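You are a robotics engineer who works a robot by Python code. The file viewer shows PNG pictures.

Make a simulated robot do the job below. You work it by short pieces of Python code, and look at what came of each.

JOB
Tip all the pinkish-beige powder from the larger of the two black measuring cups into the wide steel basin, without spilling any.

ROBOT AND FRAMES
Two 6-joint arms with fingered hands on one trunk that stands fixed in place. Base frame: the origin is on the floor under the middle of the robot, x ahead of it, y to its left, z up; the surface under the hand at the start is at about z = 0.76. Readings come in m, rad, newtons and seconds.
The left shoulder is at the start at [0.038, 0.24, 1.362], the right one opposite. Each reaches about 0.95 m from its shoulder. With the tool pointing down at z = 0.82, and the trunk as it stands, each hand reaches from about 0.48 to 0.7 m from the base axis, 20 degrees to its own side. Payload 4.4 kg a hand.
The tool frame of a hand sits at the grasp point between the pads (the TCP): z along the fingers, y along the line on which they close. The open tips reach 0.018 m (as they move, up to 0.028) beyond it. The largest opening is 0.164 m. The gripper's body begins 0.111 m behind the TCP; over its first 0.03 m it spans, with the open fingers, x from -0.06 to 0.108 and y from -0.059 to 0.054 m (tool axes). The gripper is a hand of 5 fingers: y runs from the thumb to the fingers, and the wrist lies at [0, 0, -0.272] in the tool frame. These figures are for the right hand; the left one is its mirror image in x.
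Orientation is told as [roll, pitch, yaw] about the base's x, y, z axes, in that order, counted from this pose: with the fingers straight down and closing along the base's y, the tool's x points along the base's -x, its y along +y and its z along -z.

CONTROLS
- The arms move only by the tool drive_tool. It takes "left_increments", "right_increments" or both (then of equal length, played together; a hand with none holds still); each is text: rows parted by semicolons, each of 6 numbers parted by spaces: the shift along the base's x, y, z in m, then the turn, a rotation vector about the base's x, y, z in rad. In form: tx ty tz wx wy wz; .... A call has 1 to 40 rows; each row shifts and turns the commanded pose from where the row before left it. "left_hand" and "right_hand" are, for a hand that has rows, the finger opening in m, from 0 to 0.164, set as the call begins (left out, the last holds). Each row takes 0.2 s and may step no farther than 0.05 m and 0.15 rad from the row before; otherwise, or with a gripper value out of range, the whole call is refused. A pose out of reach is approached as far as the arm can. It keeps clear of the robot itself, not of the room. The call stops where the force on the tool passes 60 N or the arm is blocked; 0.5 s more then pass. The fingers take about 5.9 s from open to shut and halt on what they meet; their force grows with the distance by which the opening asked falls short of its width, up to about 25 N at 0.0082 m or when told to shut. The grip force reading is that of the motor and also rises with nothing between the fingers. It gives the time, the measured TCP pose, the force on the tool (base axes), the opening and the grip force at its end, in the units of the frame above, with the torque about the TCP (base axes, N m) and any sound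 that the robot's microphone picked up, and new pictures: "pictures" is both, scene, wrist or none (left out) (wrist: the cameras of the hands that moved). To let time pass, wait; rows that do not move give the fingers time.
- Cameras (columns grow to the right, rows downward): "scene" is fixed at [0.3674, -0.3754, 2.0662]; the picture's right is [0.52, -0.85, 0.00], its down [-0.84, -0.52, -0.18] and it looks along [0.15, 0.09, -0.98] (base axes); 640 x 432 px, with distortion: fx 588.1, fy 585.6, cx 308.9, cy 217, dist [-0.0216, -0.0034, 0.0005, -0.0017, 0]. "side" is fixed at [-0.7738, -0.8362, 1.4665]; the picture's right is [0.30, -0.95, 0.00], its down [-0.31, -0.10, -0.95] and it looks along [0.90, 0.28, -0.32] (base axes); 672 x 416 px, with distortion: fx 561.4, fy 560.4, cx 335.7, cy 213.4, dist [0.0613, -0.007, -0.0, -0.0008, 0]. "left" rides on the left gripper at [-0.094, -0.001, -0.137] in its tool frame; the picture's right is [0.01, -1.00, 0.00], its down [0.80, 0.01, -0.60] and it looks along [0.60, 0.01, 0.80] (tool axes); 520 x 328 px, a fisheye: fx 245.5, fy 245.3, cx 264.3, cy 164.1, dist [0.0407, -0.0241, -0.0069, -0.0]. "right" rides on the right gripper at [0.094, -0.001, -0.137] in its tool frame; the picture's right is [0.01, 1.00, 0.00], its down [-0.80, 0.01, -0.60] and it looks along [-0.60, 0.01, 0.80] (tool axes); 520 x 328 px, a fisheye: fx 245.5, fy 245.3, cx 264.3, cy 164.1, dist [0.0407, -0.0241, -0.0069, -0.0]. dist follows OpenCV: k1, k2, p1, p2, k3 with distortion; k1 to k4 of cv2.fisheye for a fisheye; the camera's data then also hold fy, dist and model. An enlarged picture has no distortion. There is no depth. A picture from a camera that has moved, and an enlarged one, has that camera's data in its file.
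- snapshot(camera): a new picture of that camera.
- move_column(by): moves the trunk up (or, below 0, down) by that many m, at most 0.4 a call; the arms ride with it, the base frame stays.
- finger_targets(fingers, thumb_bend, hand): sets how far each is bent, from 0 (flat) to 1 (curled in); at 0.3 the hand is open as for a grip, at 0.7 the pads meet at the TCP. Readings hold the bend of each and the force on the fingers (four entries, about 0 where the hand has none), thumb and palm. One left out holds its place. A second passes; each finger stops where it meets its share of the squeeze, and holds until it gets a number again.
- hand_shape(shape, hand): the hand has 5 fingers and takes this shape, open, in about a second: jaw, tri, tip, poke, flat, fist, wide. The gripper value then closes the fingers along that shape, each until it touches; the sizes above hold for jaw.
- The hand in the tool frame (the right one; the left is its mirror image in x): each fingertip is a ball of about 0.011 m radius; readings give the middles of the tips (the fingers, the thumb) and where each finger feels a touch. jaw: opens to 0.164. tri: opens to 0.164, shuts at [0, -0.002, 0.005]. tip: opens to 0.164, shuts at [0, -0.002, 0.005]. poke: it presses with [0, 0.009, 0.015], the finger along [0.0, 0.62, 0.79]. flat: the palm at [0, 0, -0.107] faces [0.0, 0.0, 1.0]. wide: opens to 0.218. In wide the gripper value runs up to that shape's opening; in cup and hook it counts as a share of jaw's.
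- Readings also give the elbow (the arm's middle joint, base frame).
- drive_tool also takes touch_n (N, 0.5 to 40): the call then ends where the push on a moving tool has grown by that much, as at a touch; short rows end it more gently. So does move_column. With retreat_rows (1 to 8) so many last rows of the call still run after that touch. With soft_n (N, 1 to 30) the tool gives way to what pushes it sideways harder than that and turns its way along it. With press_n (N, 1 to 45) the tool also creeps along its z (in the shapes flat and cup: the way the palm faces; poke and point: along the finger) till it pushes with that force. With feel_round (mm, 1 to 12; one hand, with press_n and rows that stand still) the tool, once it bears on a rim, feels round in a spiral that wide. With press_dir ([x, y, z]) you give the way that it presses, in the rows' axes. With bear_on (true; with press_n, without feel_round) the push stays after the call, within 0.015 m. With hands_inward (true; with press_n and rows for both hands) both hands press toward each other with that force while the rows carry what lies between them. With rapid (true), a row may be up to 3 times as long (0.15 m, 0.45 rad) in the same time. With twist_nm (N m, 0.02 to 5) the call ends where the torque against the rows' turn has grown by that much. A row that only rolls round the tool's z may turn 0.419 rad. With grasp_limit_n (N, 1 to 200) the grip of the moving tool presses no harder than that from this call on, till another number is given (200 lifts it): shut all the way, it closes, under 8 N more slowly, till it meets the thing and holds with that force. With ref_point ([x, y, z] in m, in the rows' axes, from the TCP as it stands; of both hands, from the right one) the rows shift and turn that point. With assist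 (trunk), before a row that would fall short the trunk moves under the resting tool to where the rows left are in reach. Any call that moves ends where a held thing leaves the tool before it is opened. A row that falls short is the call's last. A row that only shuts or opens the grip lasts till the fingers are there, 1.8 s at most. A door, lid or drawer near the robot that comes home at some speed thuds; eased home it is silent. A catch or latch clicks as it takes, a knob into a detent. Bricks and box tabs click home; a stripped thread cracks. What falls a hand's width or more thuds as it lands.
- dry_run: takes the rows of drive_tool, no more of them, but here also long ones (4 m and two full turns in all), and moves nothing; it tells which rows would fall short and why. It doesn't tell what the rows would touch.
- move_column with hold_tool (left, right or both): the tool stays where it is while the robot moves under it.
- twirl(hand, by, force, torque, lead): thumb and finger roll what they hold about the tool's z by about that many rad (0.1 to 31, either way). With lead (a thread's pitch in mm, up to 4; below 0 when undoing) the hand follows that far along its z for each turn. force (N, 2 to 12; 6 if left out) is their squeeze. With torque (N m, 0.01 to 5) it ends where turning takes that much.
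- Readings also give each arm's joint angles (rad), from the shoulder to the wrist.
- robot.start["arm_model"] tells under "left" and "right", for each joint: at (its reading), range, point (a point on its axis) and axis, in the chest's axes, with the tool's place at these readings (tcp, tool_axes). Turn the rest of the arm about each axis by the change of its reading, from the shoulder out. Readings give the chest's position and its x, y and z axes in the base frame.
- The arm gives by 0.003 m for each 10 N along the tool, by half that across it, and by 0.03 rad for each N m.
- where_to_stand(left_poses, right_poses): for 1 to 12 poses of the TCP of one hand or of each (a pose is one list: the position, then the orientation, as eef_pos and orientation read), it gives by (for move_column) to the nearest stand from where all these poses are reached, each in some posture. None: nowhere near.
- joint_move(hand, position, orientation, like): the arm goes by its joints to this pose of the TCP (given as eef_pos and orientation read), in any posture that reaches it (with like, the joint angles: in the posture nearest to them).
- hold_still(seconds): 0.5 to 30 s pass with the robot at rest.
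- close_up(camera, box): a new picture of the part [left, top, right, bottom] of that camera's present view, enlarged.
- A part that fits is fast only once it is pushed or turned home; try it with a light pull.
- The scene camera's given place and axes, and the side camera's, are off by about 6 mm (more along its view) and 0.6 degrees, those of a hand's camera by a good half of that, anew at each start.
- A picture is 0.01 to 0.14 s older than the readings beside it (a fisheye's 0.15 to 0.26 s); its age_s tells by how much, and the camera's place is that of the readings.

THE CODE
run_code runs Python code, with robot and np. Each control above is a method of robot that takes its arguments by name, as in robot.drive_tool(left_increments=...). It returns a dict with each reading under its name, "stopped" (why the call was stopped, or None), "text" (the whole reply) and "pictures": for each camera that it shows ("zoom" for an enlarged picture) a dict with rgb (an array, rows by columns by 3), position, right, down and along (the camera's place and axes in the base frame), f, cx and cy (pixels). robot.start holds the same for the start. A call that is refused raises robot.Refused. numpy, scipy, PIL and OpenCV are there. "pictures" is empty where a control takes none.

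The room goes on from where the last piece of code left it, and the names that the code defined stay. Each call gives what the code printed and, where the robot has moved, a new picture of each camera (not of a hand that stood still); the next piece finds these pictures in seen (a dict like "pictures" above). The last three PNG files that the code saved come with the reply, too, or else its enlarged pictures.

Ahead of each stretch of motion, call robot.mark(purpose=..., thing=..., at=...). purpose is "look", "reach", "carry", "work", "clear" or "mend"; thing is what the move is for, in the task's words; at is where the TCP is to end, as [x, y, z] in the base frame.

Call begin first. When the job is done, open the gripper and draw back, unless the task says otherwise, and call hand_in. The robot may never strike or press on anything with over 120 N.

Request:
begin()

```text
The code runs in /workdir/runs/start0.
clock: 0.0
left_eef_pos: [0.6579, 0.241, 0.8809]
left_orientation: [0.001, 0.002, 0.0]
left_contact_force: [-0.3, 0.1, -0.5]
left_ft_torque: [0.01, 0.03, -0.02]
left_gripper_width: 0.1641
left_finger_force: 0.1
left_shape: jaw
left_bend: [0.3, 0.3]
left_finger forces: [0.0, 0.0, 0.0, 0.1, 0.0, 0.0]
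left_fingertips: [[-0.0429, 0.0933, 0.006], [-0.0142, 0.093, 0.0063], [0.0134, 0.0927, 0.0058], [0.0437, 0.0928, 0.0061], [0.0001, -0.0966, 0.0034]]
left_joint angles: [0.866, 0.208, 0.0, 0.829, 0.243, -1.663, 1.669]
left_elbow: [0.3213, 0.2707, 1.1561]
right_eef_pos: [0.2283, -0.8695, 1.167]
right_orientation: [0.002, 0.002, 0.0]
right_contact_force: [0.9, -0.8, -0.1]
right_ft_torque: [-0.03, 0.0, -0.03]
right_gripper_width: 0.1642
right_finger_force: 0.1
right_shape: jaw
right_bend: [0.3, 0.3]
right_finger forces: [0.1, 0.0, 0.0, 0.2, 0.0, 0.0]
right_fingertips: [[0.043, 0.0936, 0.0067], [0.0142, 0.0932, 0.0074], [-0.0141, 0.0933, 0.0073], [-0.0424, 0.094, 0.0076], [0.0, -0.0954, 0.0043]]
right_joint angles: [-0.138, 1.758, 0.0, 0.689, -1.344, 1.625, 0.668]
right_elbow: [0.0436, -0.5937, 1.4157]
trunk travel left (down, up): [-0.606, 0.135]
chest position: [0.0092, -0.0063, 1.3528]
chest axes: [[1.0, 0.0002, -0.0093], [-0.0002, 1.0, 0.0038], [0.0093, -0.0038, 0.9999]]
at 0 s; pictures: scene, right, left, side
```

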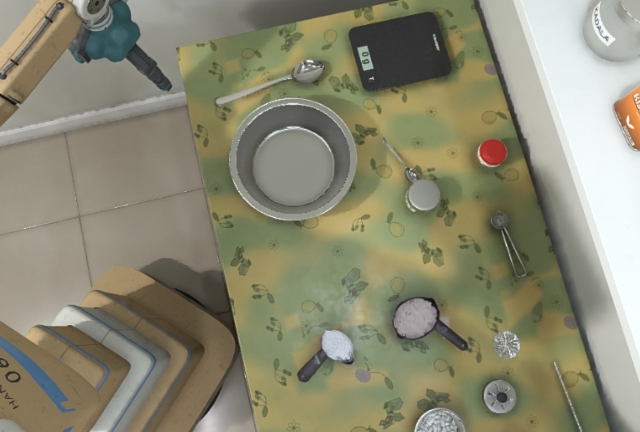

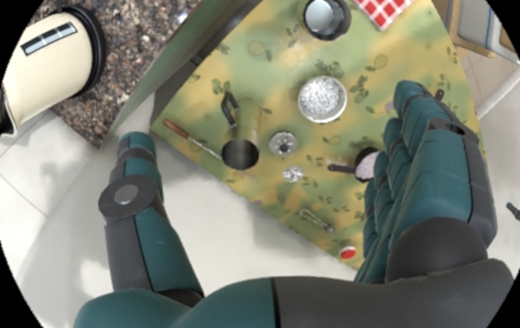

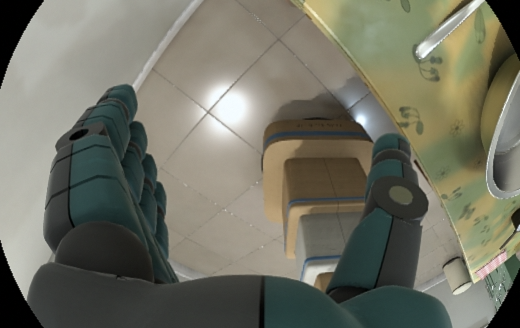

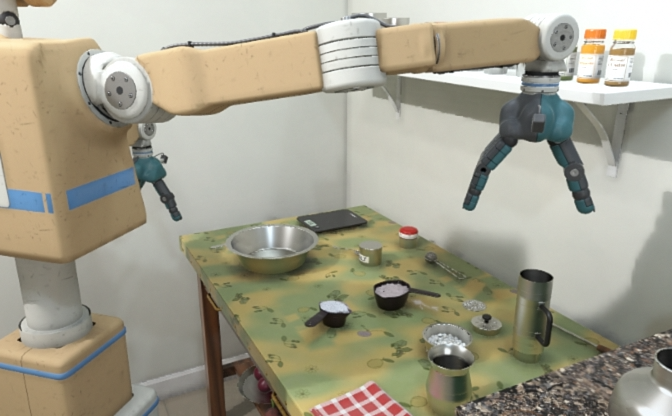

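```python
import json
from PIL import Image
print(robot.start.keys())
for k,v in robot.start['pictures'].items():
    print(k,{a:(b if a!='rgb' else b.shape) for a,b in v.items()})
print(json.dumps(robot.start['arm_model'],default=str))
z1=robot.close_up(camera='scene',box=[380,280,487,360]); 
z2=robot.close_up(camera='side',box=[355,260,467,330])
z3=robot.close_up(camera='scene',box=[280,310,387,390])
for z in (z1,z2,z3): print({a:(b if a!='rgb' else b.shape) for a,b in z['pictures']['zoom'].items()}); print(z['text'])
```

```text
dict_keys(['stopped', 'text', 'clock', 'left_eef_pos', 'left_orientation', 'left_contact_force', 'left_ft_torque', 'left_gripper_width', 'left_finger_force', 'left_shape', 'left_bend', 'left_finger forces', 'left_fingertips', 'left_joint angles', 'left_elbow', 'right_eef_pos', 'right_orientation', 'right_contact_force', 'right_ft_torque', 'right_gripper_width', 'right_finger_force', 'right_shape', 'right_bend', 'right_finger forces', 'right_fingertips', 'right_joint angles', 'right_elbow', 'trunk travel left (down, up)', 'chest position', 'chest axes', 'pictures', 'arm_model'])
scene {'position': array([ 0.3674, -0.3754,  2.0662]), 'right': array([ 0.5237, -0.8519,  0.    ]), 'down': array([-0.8382, -0.5153, -0.1787]), 'along': array([ 0.1522,  0.0936, -0.9839]), 'f': 588.1, 'cx': 308.9, 'cy': 217.0, 'fy': 585.6, 'dist': array([-0.0216, -0.0034,  0.0005, -0.0017,  0.    ]), 'model': 'radial', 'age_s': 0.038, 'rgb': (432, 640, 3)}
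right {'position': array([ 0.1345, -0.8703,  1.3014]), 'right': array([-1.390e-02,  9.999e-01,  2.000e-04]), 'down': array([0.8028, 0.0111, 0.5962]), 'along': array([ 0.5962,  0.0084, -0.8029]), 'f': 245.5, 'cx': 264.3, 'cy': 164.1, 'fy': 245.3, 'dist': array([ 0.0407, -0.0241, -0.0069, -0.    ]), 'model': 'fisheye', 'age_s': 0.202, 'rgb': (328, 520, 3)}
left {'position': array([0.7498, 0.2399, 1.0181]), 'right': array([-0.0103, -0.9999, -0.0017]), 'down': array([-0.799 ,  0.0072,  0.6012]), 'along': array([-0.6012,  0.0075, -0.7991]), 'f': 245.5, 'cx': 264.3, 'cy': 164.1, 'fy': 245.3, 'dist': array([ 0.0407, -0.0241, -0.0069, -0.    ]), 'model': 'fisheye', 'age_s': 0.2, 'rgb': (328, 520, 3)}
side {'position': array([-0.7738, -0.8362,  1.4665]), 'right': array([ 0.2996, -0.9541,  0.    ]), 'down': array([-0.3085, -0.0969, -0.9463]), 'along': array([ 0.9028,  0.2835, -0.3233]), 'f': 561.4, 'cx': 335.7, 'cy': 213.4, 'fy': 560.4, 'dist': array([ 0.0613, -0.007 , -0.    , -0.0008,  0.    ]), 'model': 'radial', 'age_s': 0.045, 'rgb': (416, 672, 3)}
{"left": {"at": [0.86499, 0.20822, 0.0, 0.82868, 0.24278, -1.66295, 1.66784], "range": [[-1.15192, 2.96706], [-0.40143, 2.56563], [0.0, 0.0], [0.03491, 2.51327], [-2.86234, 2.86234], [-2.00713, 2.00713], [-3.00197, 3.00197]], "point": [[0.0128, 0.1755, 0.0005], [0.029, 0.2453, 0.0074], [0.1097, 0.256, -0.0605], [0.318, 0.2741, -0.1965], [0.4253, 0.2711, -0.2153], [0.645, 0.2498, -0.1917], [0.6457, 0.2495, -0.2467]], "axis": [[0.0015, -0.9564, -0.2919], [0.6449, -0.2222, 0.7313], [0.0, 0.0, 0.0], [-0.0686, -0.9698, -0.2342], [-0.9898, 0.0956, -0.106], [-0.0966, -0.9953, 0.0051], [-0.0134, 0.0064, 0.9999]], "slides": [false, false, false, false, false, false, false], "tcp": [0.6486, 0.2481, -0.4637], "tool_axes": [[-0.9999, -0.0004,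 -0.0134], [-0.0003, 1.0, -0.0064], [0.0134, -0.0064, -0.9999]]}, "right": {"at": [-0.13788, 1.75824, 0.0, 0.68923, -1.34373, 1.62525, 0.66759], "range": [[-1.15192, 2.96706], [-0.40143, 2.56563], [0.0, 0.0], [0.03491, 2.51327], [-2.86234, 2.86234], [-2.00713, 2.00713], [-3.00197, 3.00197]], "point": [[0.0128, -0.1653, 0.0017], [0.0099, -0.2372, 0.0022], [0.0081, -0.3414, 0.0224], [0.0346, -0.5856, 0.0658], [0.0752, -0.6857, 0.0796], [0.2123, -0.8596, 0.0945], [0.213, -0.8599, 0.0396]], "axis": [[-0.0016, -0.9542, 0.2991], [-0.9912, 0.0411, 0.1259], [0.0, 0.0, 0.0], [0.1314, 0.1872, 0.9735], [0.6177, -0.7835, 0.0673], [0.785, 0.6194, 0.0062], [0.0128, -0.0063, -0.9999]], "slides": [false, false, false, false, false, false, false], "tcp": [0.2158, -0.8613, -0.1774], "tool_axes": [[-0.9999, -0.0004, -0.0128], [-0.0003, 1.0, -0.0063], [0.0128, -0.0063, -0.9999]]}}
{'position': array([ 0.3674, -0.3754,  2.0662]), 'right': array([ 0.5237, -0.8519,  0.    ]), 'down': array([-0.8382, -0.5153, -0.1787]), 'along': array([ 0.1522,  0.0936, -0.9839]), 'f': 3166.2, 'cx': -353.5, 'cy': -341.0, 'age_s': 0.038, 'rgb': (435, 640, 3)}
5.38 times; it has an f, cx and cy of its own
{'position': array([-0.7738, -0.8362,  1.4665]), 'right': array([ 0.2996, -0.9541,  0.    ]), 'down': array([-0.3085, -0.0969, -0.9463]), 'along': array([ 0.9028,  0.2835, -0.3233]), 'f': 3338.1, 'cx': -110.5, 'cy': -276.7, 'age_s': 0.045, 'rgb': (416, 672, 3)}
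5.95 times; it has an f, cx and cy of its own
{'position': array([ 0.3674, -0.3754,  2.0662]), 'right': array([ 0.5237, -0.8519,  0.    ]), 'down': array([-0.8382, -0.5153, -0.1787]), 'along': array([ 0.1522,  0.0936, -0.9839]), 'f': 3169.5, 'cx': 186.5, 'cy': -503.4, 'age_s': 0.038, 'rgb': (435, 640, 3)}
5.39 times; it has an f, cx and cy of its own
at 0 s; pictures: 002_zoom.png, 003_zoom.png, 004_zoom.png
```

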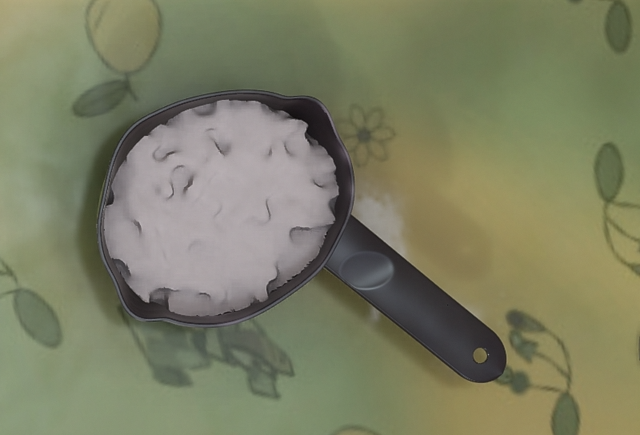

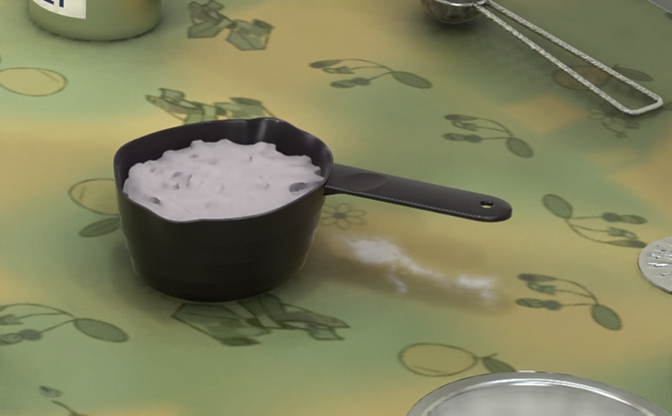

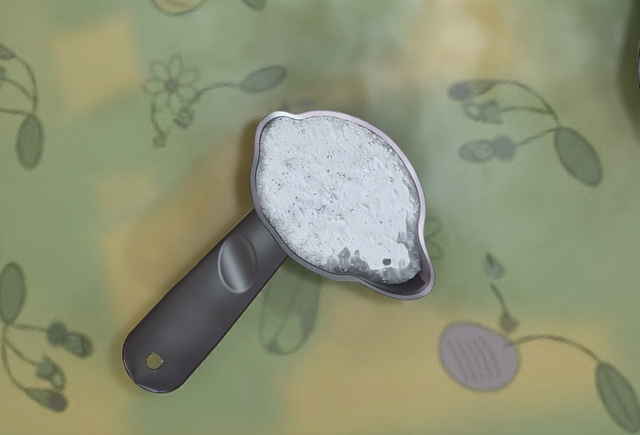

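```python
import cv2
from scipy.spatial.transform import Rotation as Rot
def ray(c,u,v):
    f=c['f'];fy=c.get('fy',f)
    K=np.array([[f,0,c['cx']],[0,fy,c['cy']],[0,0,1.]])
    p=np.array([[[u,v]]],float)
    if c.get('model')=='fisheye': q=cv2.fisheye.undistortPoints(p,K,np.array(c['dist'],float))[0,0]
    elif c.get('model')=='radial': q=cv2.undistortPoints(p,K,np.array(c['dist'],float))[0,0]
    else: q=[(u-c['cx'])/f,(v-c['cy'])/fy]
    d=q[0]*np.array(c['right'])+q[1]*np.array(c['down'])+np.array(c['along'])
    return np.array(c['position']),d/np.linalg.norm(d)
def onz(c,u,v,z):
    o,d=ray(c,u,v);return o+d*(z-o[2])/d[2]
def tri(*obs):
    A=np.zeros((3,3));b=np.zeros(3);rs=[]
    for c,u,v in obs:
        o,d=ray(c,u,v);M=np.eye(3)-np.outer(d,d);A+=M;b+=M@o;rs.append((o,M))
    p=np.linalg.solve(A,b)
    return p,[round(float(np.linalg.norm(M@(p-o))),4) for o,M in rs]
def proj(c,P):
    P=np.atleast_2d(P)-np.array(c['position'])
    X=np.stack([P@c['right'],P@c['down'],P@c['along']],1)
    f=c['f'];fy=c.get('fy',f)
    K=np.array([[f,0,c['cx']],[0,fy,c['cy']],[0,0,1.]])
    if c.get('model')=='fisheye': return cv2.fisheye.projectPoints(X[None],np.zeros(3),np.zeros(3),K,np.array(c['dist'],float))[0][0]
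    if c.get('model')=='radial': return cv2.projectPoints(X,np.zeros(3),np.zeros(3),K,np.array(c['dist'],float))[0][:,0]
    return np.stack([f*X[:,0]/X[:,2]+c['cx'],fy*X[:,1]/X[:,2]+c['cy']],1)
np.set_printoptions(precision=4,suppress=True)
A=z1['pictures']['zoom'];B=z2['pictures']['zoom']
print('hole',tri((A,481,355),(B,486,204)))
print('spout far',tri((A,318,100),(B,270,118)))
print('spout near',tri((A,131,317),(B,172,224)))
print('dimple',tri((A,367,269),(B,366,181)))
z4=robot.close_up(camera='scene',box=[195,90,395,230])
z5=robot.close_up(camera='side',box=[210,210,340,290])
z6=robot.close_up(camera='side',box=[280,200,620,416])
```

```text
hole (array([ 0.4997, -0.6856,  0.8201]), [0.0127, 0.0127])
spout far (array([ 0.5517, -0.5835,  0.822 ]), [0.0124, 0.0124])
spout near (array([ 0.4421, -0.5635,  0.8211]), [0.0131, 0.0131])
dimple (array([ 0.5055, -0.633 ,  0.8203]), [0.0136, 0.0136])
at 0 s; pictures: 005_zoom.png, 006_zoom.png, 007_zoom.png
```

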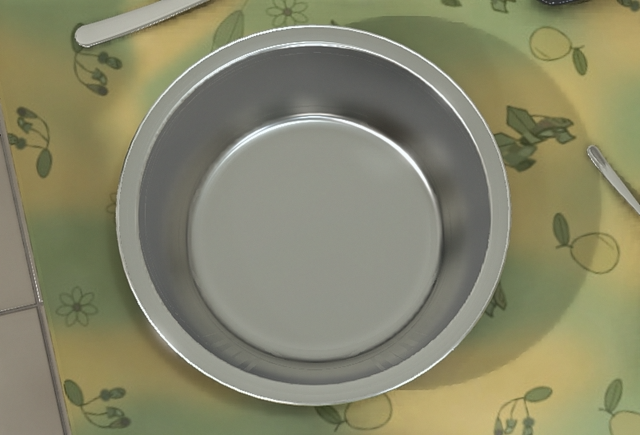

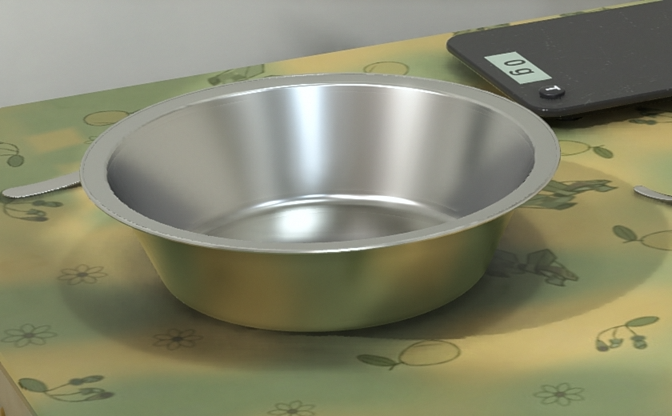

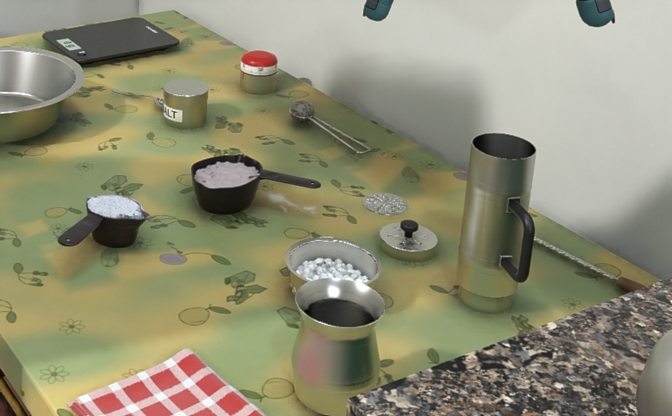

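```python
z7=robot.close_up(camera='right',box=[305,135,395,195])
z8=robot.close_up(camera='right',box=[255,115,395,265])
z9=robot.close_up(camera='left',box=[390,0,520,110])
```

```text
at 0 s; pictures: 008_zoom.png, 009_zoom.png, 010_zoom.png
```

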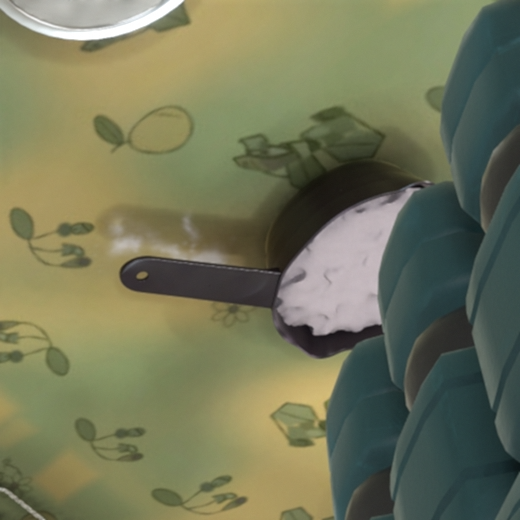

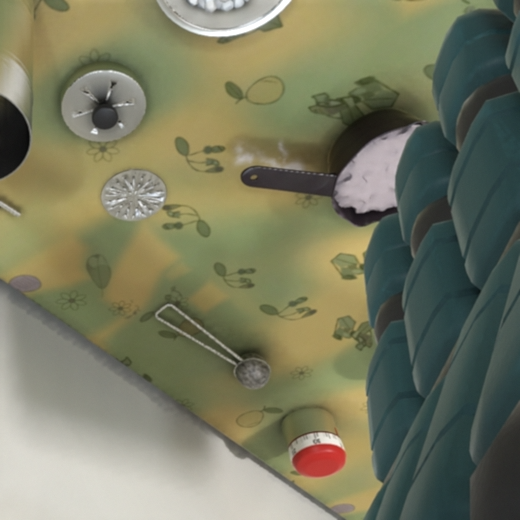

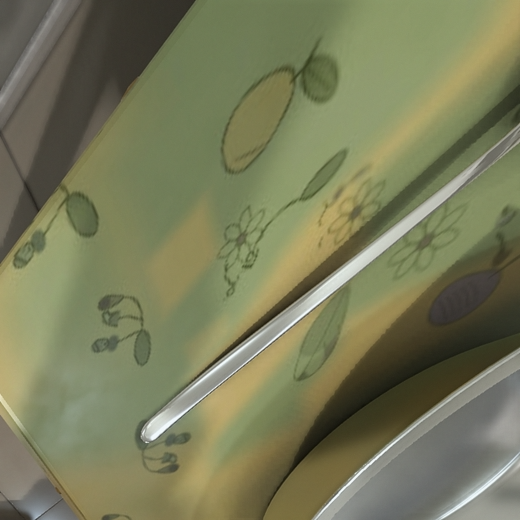

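```python
z10=robot.close_up(camera='scene',box=[110,20,290,140])
z11=robot.close_up(camera='scene',box=[420,190,600,432])
z12=robot.close_up(camera='side',box=[445,130,610,230])
```

```text
at 0 s; pictures: 011_zoom.png, 012_zoom.png, 013_zoom.png
```

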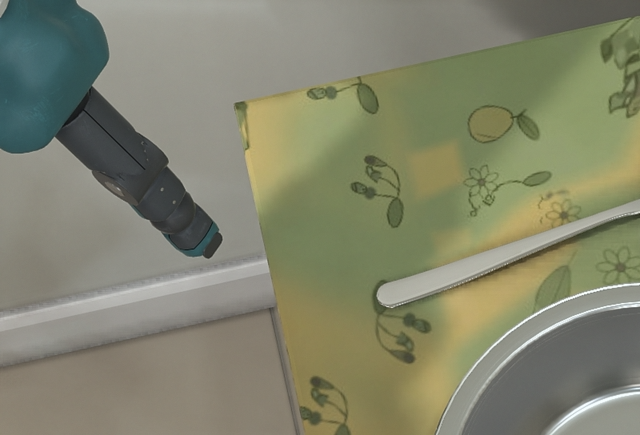

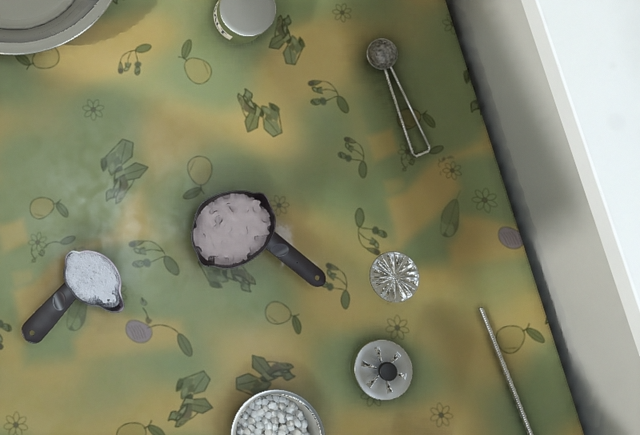

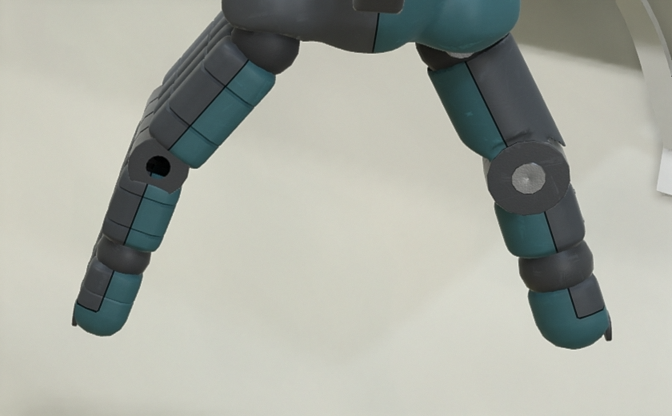

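```python
z13=robot.close_up(camera='side',box=[140,180,280,270])
z14=robot.close_up(camera='side',box=[395,240,545,345])
z15=robot.close_up(camera='scene',box=[300,100,540,270])
```

```text
at 0 s; pictures: 014_zoom.png, 015_zoom.png, 016_zoom.png
```

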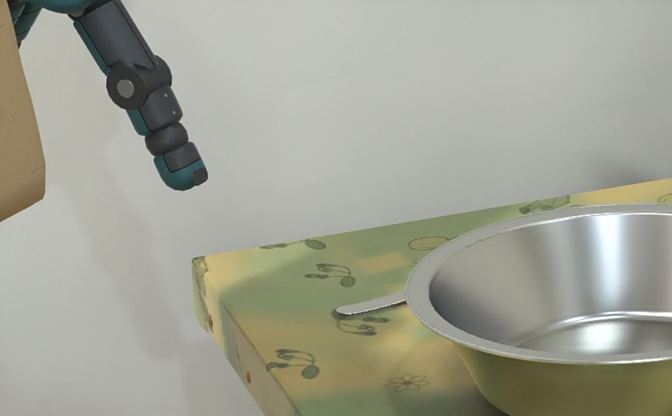

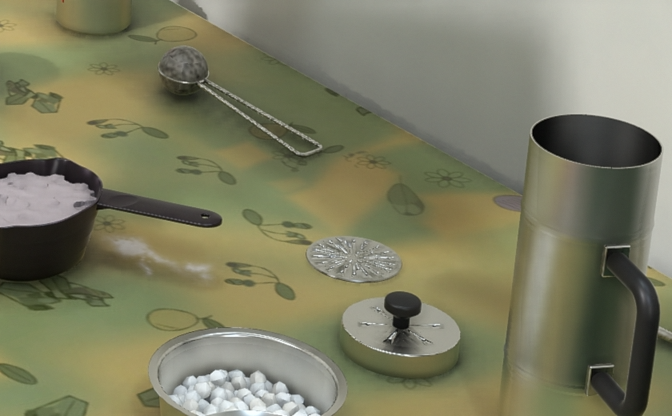

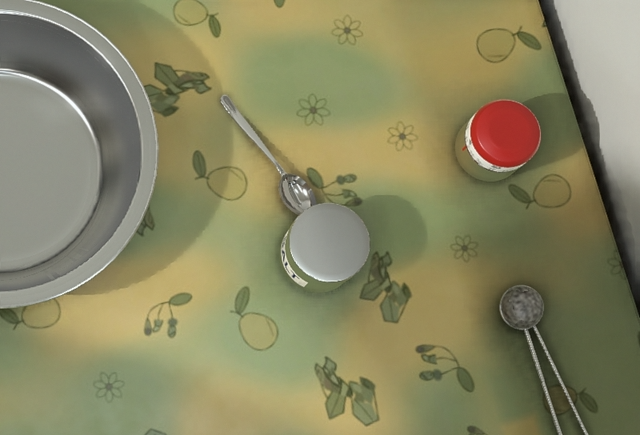

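```python
from scipy.optimize import least_squares
Z={i:globals()['z%d'%i]['pictures']['zoom'] for i in range(1,16)}
cam={1:0,2:1,3:0,4:0,5:1,6:1,7:2,8:2,9:3,10:0,11:0,12:1,13:1,14:1,15:0}
pts={
'hole':([(1,481,355),(2,486,204),(7,142,275)],None),
'fl0':([(1,363,135),(2,340,214),(7,232,311)],'t'),
'lem':([(11,278,313),(2,437,360),(7,160,129)],'t'),
'disc':([(11,394,276),(14,353,258),(8,133,194)],None),
'knob':([(11,388,371),(14,402,300),(8,105,116)],None),
'fl1':([(11,485,199),(14,447,179),(8,72,300)],'t'),
'fl2':([(15,463,247),(14,104,68),(8,302,372)],'t'),
'red':([(15,505,132),(8,318,460),(6,259,57)],None),
'spoon':([(10,384,296),(13,342,311),(9,148,434)],None),
'fl3':([(10,481,181),(9,242,237)],'t'),
'fl5':([(10,563,215),(9,356,211)],'t'),
'fl6':([(10,621,266),(9,425,241)],'t'),
'fl4':([(4,76,307),(13,407,383),(5,81,274)],'t'),
'leaf':([(10,395,213),(13,348,281),(9,142,347)],'t'),
'lth':([(10,203,240),(13,181,172)],[0.6579,0.1444,0.8775]),
'rth':([(12,571,320)],[0.2283,-0.965,1.163]),
'rf':([(12,100,313)],[0.1853,-0.776,1.1603]),
}
names=list(pts)
def adj(c,d):
    c=dict(c);R=Rot.from_rotvec(d[3:]).as_matrix()
    c['position']=np.array(c['position'])+d[:3]
    for k in('right','down','along'):c[k]=R@np.array(c[k])
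    return c
P0=[]
for n in names:
    o,k=pts[n]
    P0.append(np.array(k) if isinstance(k,list) else tri(*[(Z[i],u,v) for i,u,v in o])[0])
def res(x):
    D=x[:24].reshape(4,6);zt=x[24];P=x[25:].reshape(-1,3);r=[]
    for j in range(4):
        s=1 if j<2 else .55
        r+=list(D[j,:3]/(.005*s))+list(D[j,3:]/(.008*s))
    for n,p in zip(names,P):
        o,k=pts[n]
        for i,u,v in o:
            oo,d=ray(adj(Z[i],D[cam[i]]),u,v)
            r+=list(np.cross(d,p-oo)/.0008)
        if k=='t':r.append((p[2]-zt)/.0005)
        elif k is not None:r+=list((p-np.array(k))/.003)
    r.append((zt-.76)/.01)
    return np.array(r)
s=least_squares(res,np.r_[np.zeros(24),.76,np.ravel(P0)])
D=s.x[:24].reshape(4,6);zt=s.x[24];print(D,zt,s.cost)
cov=np.linalg.inv(s.jac.T@s.jac);sd=np.sqrt(np.diag(cov));print(sd[24:28])
for n,p in zip(names,s.x[25:].reshape(-1,3)):print(n,p)
C={i:adj(Z[i],D[cam[i]]) for i in Z}
print('spout far',tri((C[1],318,100),(C[2],270,118),(C[7],318,357)))
print('spout near',tri((C[1],131,317),(C[2],172,224)))
print('dimple',tri((C[1],367,269),(C[2],366,181)))
```

```text
[[-0.006  -0.0004 -0.0048 -0.0157 -0.0272  0.0089]
 [-0.0142  0.0076 -0.0205 -0.0258 -0.0209  0.0096]
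 [ 0.0084 -0.0023  0.0046 -0.006  -0.0153  0.007 ]
 [-0.0016 -0.0062  0.0083 -0.0113 -0.0067 -0.0041]] 0.7736763736385656 857.3349141536723
[0.0018 0.0023 0.0016 0.0019]
hole [ 0.5279 -0.6921  0.814 ]
fl0 [ 0.5837 -0.621   0.7728]
lem [ 0.4691 -0.684   0.772 ]
disc [ 0.5857 -0.7839  0.7715]
knob [ 0.4802 -0.8195  0.8009]
fl1 [ 0.7286 -0.8357  0.774 ]
fl2 [ 0.8409 -0.5681  0.7741]
red [ 0.9288 -0.5417  0.8321]
spoon [0.7122 0.0539 0.7644]
fl3 [0.8158 0.0444 0.7732]
fl5 [ 0.8247 -0.0148  0.7733]
fl6 [ 0.814  -0.0667  0.7735]
fl4 [ 0.5512 -0.0723  0.7802]
leaf [0.7649 0.0808 0.7701]
lth [0.6562 0.1382 0.8688]
rth [ 0.23   -0.9578  1.1659]
rf [ 0.1844 -0.7694  1.1587]
spout far (array([ 0.5792, -0.5886,  0.8147]), [0.0027, 0.0028, 0.0013])
spout near (array([ 0.4682, -0.5698,  0.8091]), [0.0022, 0.0022])
dimple (array([ 0.5332, -0.6394,  0.8121]), [0.0011, 0.0011])
at 0 s; pictures: none, as the robot has not moved
```

```python
def fit():
    global names,s,D,zt,C
    names=list(pts);P0=[]
    for n in names:
        o,k=pts[n]
        P0.append(np.array(k) if isinstance(k,list) else tri(*[(Z[i],u,v) for i,u,v in o])[0])
    s=least_squares(res,np.r_[np.zeros(24),.76,np.ravel(P0)],loss='soft_l1',f_scale=2)
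    s=least_squares(res,s.x,loss='cauchy',f_scale=3)
    D=s.x[:24].reshape(4,6);zt=s.x[24];print(D,zt,s.cost)
    C={i:adj(Z[i],D[cam[i]]) for i in Z}
    for n,p in zip(names,s.x[25:].reshape(-1,3)):
        print(n,p,[(i,np.round(proj(C[i],p)[0]-[u,v],1).tolist()) for i,u,v in pts[n][0]])
fit()
for i in (7,8,9,11): print({a:b for a,b in Z[i].items() if a!='rgb'})
```

```text
[[ 0.0019 -0.0005  0.0104 -0.0076 -0.0121 -0.0047]
 [-0.0004 -0.0029  0.0007  0.0005  0.0052  0.0066]
 [ 0.001   0.0001  0.0003  0.0011 -0.0036 -0.0014]
 [ 0.0007 -0.0007  0.0007 -0.0015 -0.0012 -0.0003]] 0.7630257165938783 87.30516030897593
hole [ 0.5149 -0.6896  0.8088] [(1, [-0.6, 0.0]), (2, [-0.3, -0.6]), (7, [-0.8, -0.1])]
fl0 [ 0.5737 -0.6176  0.7632] [(1, [2.2, -1.3]), (2, [-1.1, 0.1]), (7, [-0.2, -1.8])]
lem [ 0.4577 -0.6801  0.763 ] [(11, [0.1, 0.3]), (2, [-0.5, 0.3]), (7, [-0.1, 0.8])]
disc [ 0.5714 -0.7812  0.7638] [(11, [0.2, 0.1]), (14, [0.6, 0.4]), (8, [0.6, 0.2])]
knob [ 0.4647 -0.8163  0.796 ] [(11, [-0.1, 0.3]), (14, [0.4, 0.7]), (8, [0.3, 0.9])]
fl1 [ 0.7147 -0.8343  0.763 ] [(11, [-0.7, -0.3]), (14, [0.7, -1.9]), (8, [-0.5, -0.7])]
fl2 [ 0.8322 -0.5665  0.763 ] [(15, [0.1, 0.3]), (14, [-1.3, -0.6]), (8, [-0.8, -0.0])]
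red [ 0.9242 -0.5411  0.8175] [(15, [0.2, 0.1]), (8, [0.7, 0.7]), (6, [0.3, 0.5])]
spoon [0.7141 0.0641 0.764 ] [(10, [1.3, 1.3]), (13, [-0.7, -1.2]), (9, [-0.9, -0.2])]
fl3 [0.8173 0.0546 0.7631] [(10, [0.1, 0.2]), (9, [-0.4, 0.1])]
fl5 [ 0.826 -0.005  0.763] [(10, [0.1, -0.4]), (9, [-0.5, 0.9])]
fl6 [ 0.8149 -0.0571  0.7629] [(10, [-0.5, 0.2]), (9, [1.3, -0.8])]
fl4 [ 0.6041 -0.0471  0.7695] [(4, [50.4, -78.6]), (13, [-0.1, 0.4]), (5, [0.9, 1.2])]
leaf [0.7682 0.091  0.7627] [(10, [0.9, 0.1]), (13, [-1.9, -1.0]), (9, [0.8, 0.1])]
lth [0.6566 0.1428 0.8781] [(10, [-3.6, -1.5]), (13, [2.6, 0.3])]
rth [ 0.2278 -0.9624  1.16  ] [(12, [0.6, -0.5])]
rf [ 0.1846 -0.775   1.1581] [(12, [0.3, -0.5])]
{'position': array([ 0.1345, -0.8703,  1.3014]), 'right': array([-0.0139,  0.9999,  0.0002]), 'down': array([0.8028, 0.0111, 0.5962]), 'along': array([ 0.5962,  0.0084, -0.8029]), 'f': 1241.3, 'cx': -207.7, 'cy': 254.6, 'age_s': 0.202}
{'position': array([ 0.1345, -0.8703,  1.3014]), 'right': array([-0.0139,  0.9999,  0.0002]), 'down': array([0.8028, 0.0111, 0.5962]), 'along': array([ 0.5962,  0.0084, -0.8029]), 'f': 741.6, 'cx': 44.9, 'cy': 164.7, 'age_s': 0.202}
{'position': array([0.7498, 0.2399, 1.0181]), 'right': array([-0.0103, -0.9999, -0.0017]), 'down': array([-0.799 ,  0.0072,  0.6012]), 'along': array([-0.6012,  0.0075, -0.7991]), 'f': 273.6, 'cx': -66.9, 'cy': 586.5, 'age_s': 0.2}
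{'position': array([ 0.3674, -0.3754,  2.0662]), 'right': array([ 0.5237, -0.8519,  0.    ]), 'down': array([-0.8382, -0.5153, -0.1787]), 'along': array([ 0.1522,  0.0936, -0.9839]), 'f': 1043.1, 'cx': 42.5, 'cy': 48.5, 'age_s': 0.038}
at 0 s; pictures: none, as the robot has not moved
```

```python
del pts['fl4']
import io,contextlib
with contextlib.redirect_stdout(io.StringIO()): fit()
print(D,zt)
print('hole',tri((C[1],481,355),(C[2],486,204),(C[7],142,275)))
print('spout far',tri((C[1],318,100),(C[2],270,118),(C[7],318,357)))
print('spout near',tri((C[1],131,317),(C[2],172,224)))
print('dimple',tri((C[1],367,269),(C[2],366,181)))
rim1=[(97,218),(103,180),(120,139),(150,113),(200,96),(245,90),(285,95),(318,99),(334,122),(352,165),(354,200),(344,238),(318,277),(285,302),(245,320),(205,326),(165,322),(135,319),(117,292),(102,255)]
rim2=[(113,163),(122,146),(150,133),(195,123),(235,119),(270,117),(300,130),(325,145),(333,163),(322,188),(295,204),(250,217),(210,221),(175,223),(150,213),(125,194)]
for z in (0.805,0.81,0.815):
    a=np.array([onz(C[1],u,v,z) for u,v in rim1]);b=np.array([onz(C[2],u,v,z) for u,v in rim2])
    print(z,a.min(0),a.max(0),b.min(0),b.max(0))
def circ(P):
    P=np.array(P)[:,:2];s=least_squares(lambda x:np.linalg.norm(P-x[:2],axis=1)-x[2],np.r_[P.mean(0),.05]);return s.x,np.abs(s.fun).max()
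base2=[(140,280),(160,294),(190,301),(225,302),(260,295),(290,279),(303,264)]
print('base',circ([onz(C[2],u,v,zt+.002) for u,v in base2]))
b4=[(116,215),(313,26),(510,215),(313,405),(174,82),(452,81),(452,350),(175,349)]
b4i=[(139,215),(315,43),(491,215),(315,384)]
b5=[(80,175),(320,72),(561,152),(320,253),(150,232),(480,222),(150,108),(480,94)]
for z in (.82,.83,.84,.85):
    print(z,circ([onz(C[4],u,v,z) for u,v in b4]),circ([onz(C[5],u,v,z) for u,v in b5]),circ([onz(C[4],u,v,z) for u,v in b4i]))
print(circ([onz(C[4],u,v,zt+.003) for u,v in [(188,237),(315,115),(442,237),(315,360)]]))
# ortho view
def ortho(c,z,x0,x1,y0,y1,res):
    xs=np.arange(x1,x0,-res);ys=np.arange(y1,y0,-res)
    X,Y=np.meshgrid(xs,ys,indexing='ij');P=np.stack([X.ravel(),Y.ravel(),np.full(X.size,z)],1)
    uv=proj(c,P).reshape(len(xs),len(ys),2).astype(np.float32)
    return cv2.remap(np.ascontiguousarray(c['rgb']),uv[...,0],uv[...,1],cv2.INTER_LINEAR)
im=np.hstack([ortho(C[i],.811,.44,.60,-.72,-.51,.0004) for i in (1,2)])
Image.fromarray(im).save('o1.png')
S0=adj(robot.start['pictures']['scene'],D[0])
im=ortho(S0,.8,0,1.1,-1.1,.3,.0015)
for x in np.arange(0,1.11,.1):
    r=int((1.1-x)/.0015);cv2.line(im,(0,r),(im.shape[1],r),(255,255,255),1);cv2.putText(im,'%.1f'%x,(0,r-2),0,.45,(255,0,0))
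for y in np.arange(-1.1,.31,.1):
    c_=int((.3-y)/.0015);cv2.line(im,(c_,0),(c_,im.shape[0]),(255,255,255),1);cv2.putText(im,'%.1f'%y,(c_,12),0,.45,(255,0,0))
Image.fromarray(im).save('o2.png')
```

```text
[[ 0.0008 -0.0018  0.0087 -0.0068 -0.0133 -0.004 ]
 [-0.0007 -0.0027  0.0026  0.0013  0.0068  0.0061]
 [ 0.0015  0.0002  0.      0.0009 -0.0029 -0.0014]
 [ 0.0008 -0.0003  0.0002 -0.0008 -0.001   0.0001]] 0.7618660424469026
hole (array([ 0.5154, -0.6894,  0.8079]), [0.0003, 0.0002, 0.0003])
spout far (array([ 0.5687, -0.586 ,  0.8084]), [0.0006, 0.0008, 0.0002])
spout near (array([ 0.4568, -0.5657,  0.808 ]), [0.0008, 0.0008])
dimple (array([ 0.5215, -0.6362,  0.8074]), [0.0008, 0.0008])
0.805 [ 0.457  -0.6223  0.805 ] [ 0.5697 -0.5272  0.805 ] [ 0.4641 -0.6194  0.805 ] [ 0.5762 -0.5271  0.805 ]
0.81 [ 0.4566 -0.6213  0.81  ] [ 0.5689 -0.5267  0.81  ] [ 0.4548 -0.621   0.81  ] [ 0.5661 -0.5295  0.81  ]
0.815 [ 0.4563 -0.6204  0.815 ] [ 0.5681 -0.5261  0.815 ] [ 0.4455 -0.6227  0.815 ] [ 0.5559 -0.5318  0.815 ]
base (array([ 0.5137, -0.5714,  0.0393]), np.float64(0.0014726222070470252))
0.82 (array([ 0.6756, -0.1676,  0.1408]), np.float64(0.0006021312623536168)) (array([ 0.7017, -0.1572,  0.1419]), np.float64(0.004617321643251182)) (array([ 0.6769, -0.1681,  0.1264]), np.float64(0.00035289696080986754))
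0.83 (array([ 0.6732, -0.1692,  0.1397]), np.float64(0.0005973330636568908)) (array([ 0.679 , -0.1677,  0.1397]), np.float64(0.004546192749333933)) (array([ 0.6745, -0.1697,  0.1254]), np.float64(0.00035008483332094054))
0.84 (array([ 0.6707, -0.1709,  0.1386]), np.float64(0.00059253486505359)) (array([ 0.6563, -0.1782,  0.1375]), np.float64(0.004475063859943146)) (array([ 0.672 , -0.1714,  0.1244]), np.float64(0.0003472727060773173))
0.85 (array([ 0.6683, -0.1726,  0.1375]), np.float64(0.0005877366658846583)) (array([ 0.6335, -0.1887,  0.1354]), np.float64(0.004403934966266454)) (array([ 0.6696, -0.1731,  0.1234]), np.float64(0.0003444605787360916))
(array([ 0.6736, -0.1692,  0.0947]), np.float64(7.095419212763132e-05))
at 0 s; pictures: o1.png, o2.png
```

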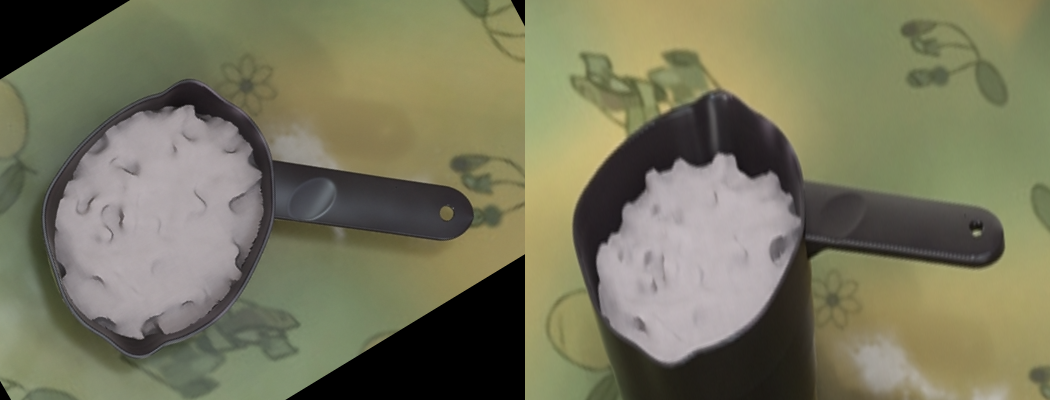

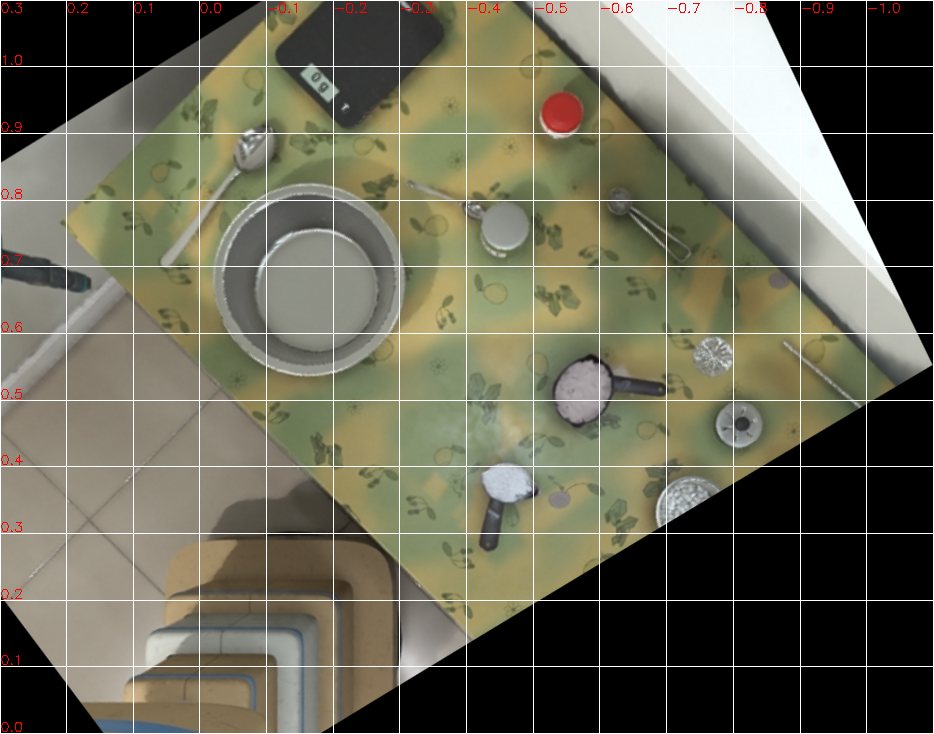

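```python
RIMZ=.809
rim=np.array([onz(C[1],u,v,RIMZ) for u,v in rim1])
cc=np.array([.513,-.574])
for p in rim: d=p[:2]-cc;print(round(np.degrees(np.arctan2(d[1],d[0]))),round(np.linalg.norm(d),4),end=' | ')
print()
hand_pts=np.array([onz(C[1],u,v,.808) for u,v in [(352,214),(325,266),(490,328),(463,376),(503,372)]]);print(hand_pts)
for p in hand_pts: d=p[:2]-cc;print(round(np.degrees(np.arctan2(d[1],d[0]))),round(np.linalg.norm(d),4),end=' | ')
S1=adj(robot.start['pictures']['side'],D[1]);R0=adj(robot.start['pictures']['right'],D[2])
print('\njug top',tri((C[6],503,147),(R0,240,154)))
print('pot top',tri((C[6],339,303),(R0,326,17)))
print('bowl top',tri((C[6],333,263),(R0,322,99)))
print('salt',tri((C[6],186,88),(C[15],329,242)))
print('small cup',tri((C[6],116,207),(C[3],343,200)))
# shelf front edge: intersection of two planes
def plane(c,a,b):
    o,d1=ray(c,*a);_,d2=ray(c,*b);n=np.cross(d1,d2);n/=np.linalg.norm(n);return n,n@o
n,d=plane(S0,(507,0),(640,292))
for uv in [(440,85),(605,99)]:
    o,r=ray(S1,*uv);p=o+r*(d-n@o)/(n@r);print('shelf',p,(p[0]-p[1])*.7071)
M=robot.start['arm_model']['right']
def fk(q,chest=None,axes=None):
    chest=np.array(robot.start['chest position'] if chest is None else chest);Ax=np.array(robot.start['chest axes'] if axes is None else axes).T
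    R=np.eye(3);t=np.zeros(3);P=[]
    for i in range(7):
        p=np.array(M['point'][i]);P.append(R@p+t)
        if i==2: continue
        a=np.array(M['axis'][i]);Ri=Rot.from_rotvec(a/np.linalg.norm(a)*(q[i]-M['at'][i])).as_matrix()
        t=R@(p-Ri@p)+t;R=R@Ri
    return chest+Ax@(R@np.array(M['tcp'])+t),Ax@R@np.array(M['tool_axes']).T,np.array([chest+Ax@p for p in P])
q0=np.array(robot.start['right_joint angles']);print(fk(q0))
# finger joints in the open pose, from the side camera
for nm,uv,x in [('f base',(265,50),.175),('f mid',(157,166),.172),('f dist',(122,258),.185),('f tip',(100,313),.185),('t base',(455,45),.228),('t mid',(528,178),.213),('t dist',(556,270),.228),('t tip',(570,320),.228),('t l',(529,310),.228),('t r',(610,320),.228)]:
    o,r=ray(C[12],*uv);p=o+r*(x-o[0])/r[0];print(nm,round(p[1]+.8695,4),round(1.167-p[2],4))
```

```text
127 0.0499 | 110 0.0478 | 88 0.0472 | 69 0.0452 | 41 0.0432 | 18 0.0462 | 0 0.0506 | -12 0.0574 | -23 0.056 | -42 0.0544 | -57 0.0524 | -74 0.0495 | -96 0.0463 | -117 0.0444 | -139 0.0452 | -159 0.0476 | -177 0.0513 | 172 0.0568 | 160 0.0543 | 143 0.0518 | 
[[ 0.5368 -0.6199  0.808 ]
 [ 0.5135 -0.6206  0.808 ]
 [ 0.5264 -0.6877  0.808 ]
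 [ 0.5047 -0.6875  0.808 ]
 [ 0.5142 -0.7002  0.808 ]]
-63 0.0517 | -89 0.0466 | -83 0.1145 | -94 0.1138 | -89 0.1262 | 
jug top (array([ 0.3739, -0.9082,  0.9548]), [0.0003, 0.0003])
pot top (array([ 0.1511, -0.7653,  0.8695]), [0.0012, 0.0012])
bowl top (array([ 0.3285, -0.7408,  0.8056]), [0.001, 0.001])
salt (array([ 0.7564, -0.457 ,  0.8173]), [0.0003, 0.0003])
small cup (array([ 0.3752, -0.4644,  0.8081]), [0.0009, 0.0009])
shelf [ 0.7186 -0.6419  1.3028] 0.9620076405872567
shelf [ 0.4244 -0.992   1.3167] 1.0014987460667604
(array([ 0.2234, -0.867 ,  1.17  ]), array([[-1.    ,  0.0002,  0.0034],
       [ 0.0002,  1.    , -0.0027],
       [-0.0034, -0.0027, -0.9999]]), array([[ 0.022 , -0.1716,  1.3538],
       [ 0.0192, -0.2435,  1.354 ],
       [ 0.0176, -0.3478,  1.3738],
       [ 0.0445, -0.5922,  1.416 ],
       [ 0.0852, -0.6923,  1.429 ],
       [ 0.2225, -0.8663,  1.4419],
       [ 0.2226, -0.8664,  1.387 ]]))
f base 0.0385 -0.1091
f mid 0.0758 -0.0597
f dist 0.0874 -0.0159
f tip 0.0946 0.009
t base -0.0346 -0.1049
t mid -0.0674 -0.0555
t dist -0.0845 -0.0137
t tip -0.0926 0.0073
t l -0.0764 0.0045
t r -0.1077 0.0058
at 0 s; pictures: none, as the robot has not moved
```

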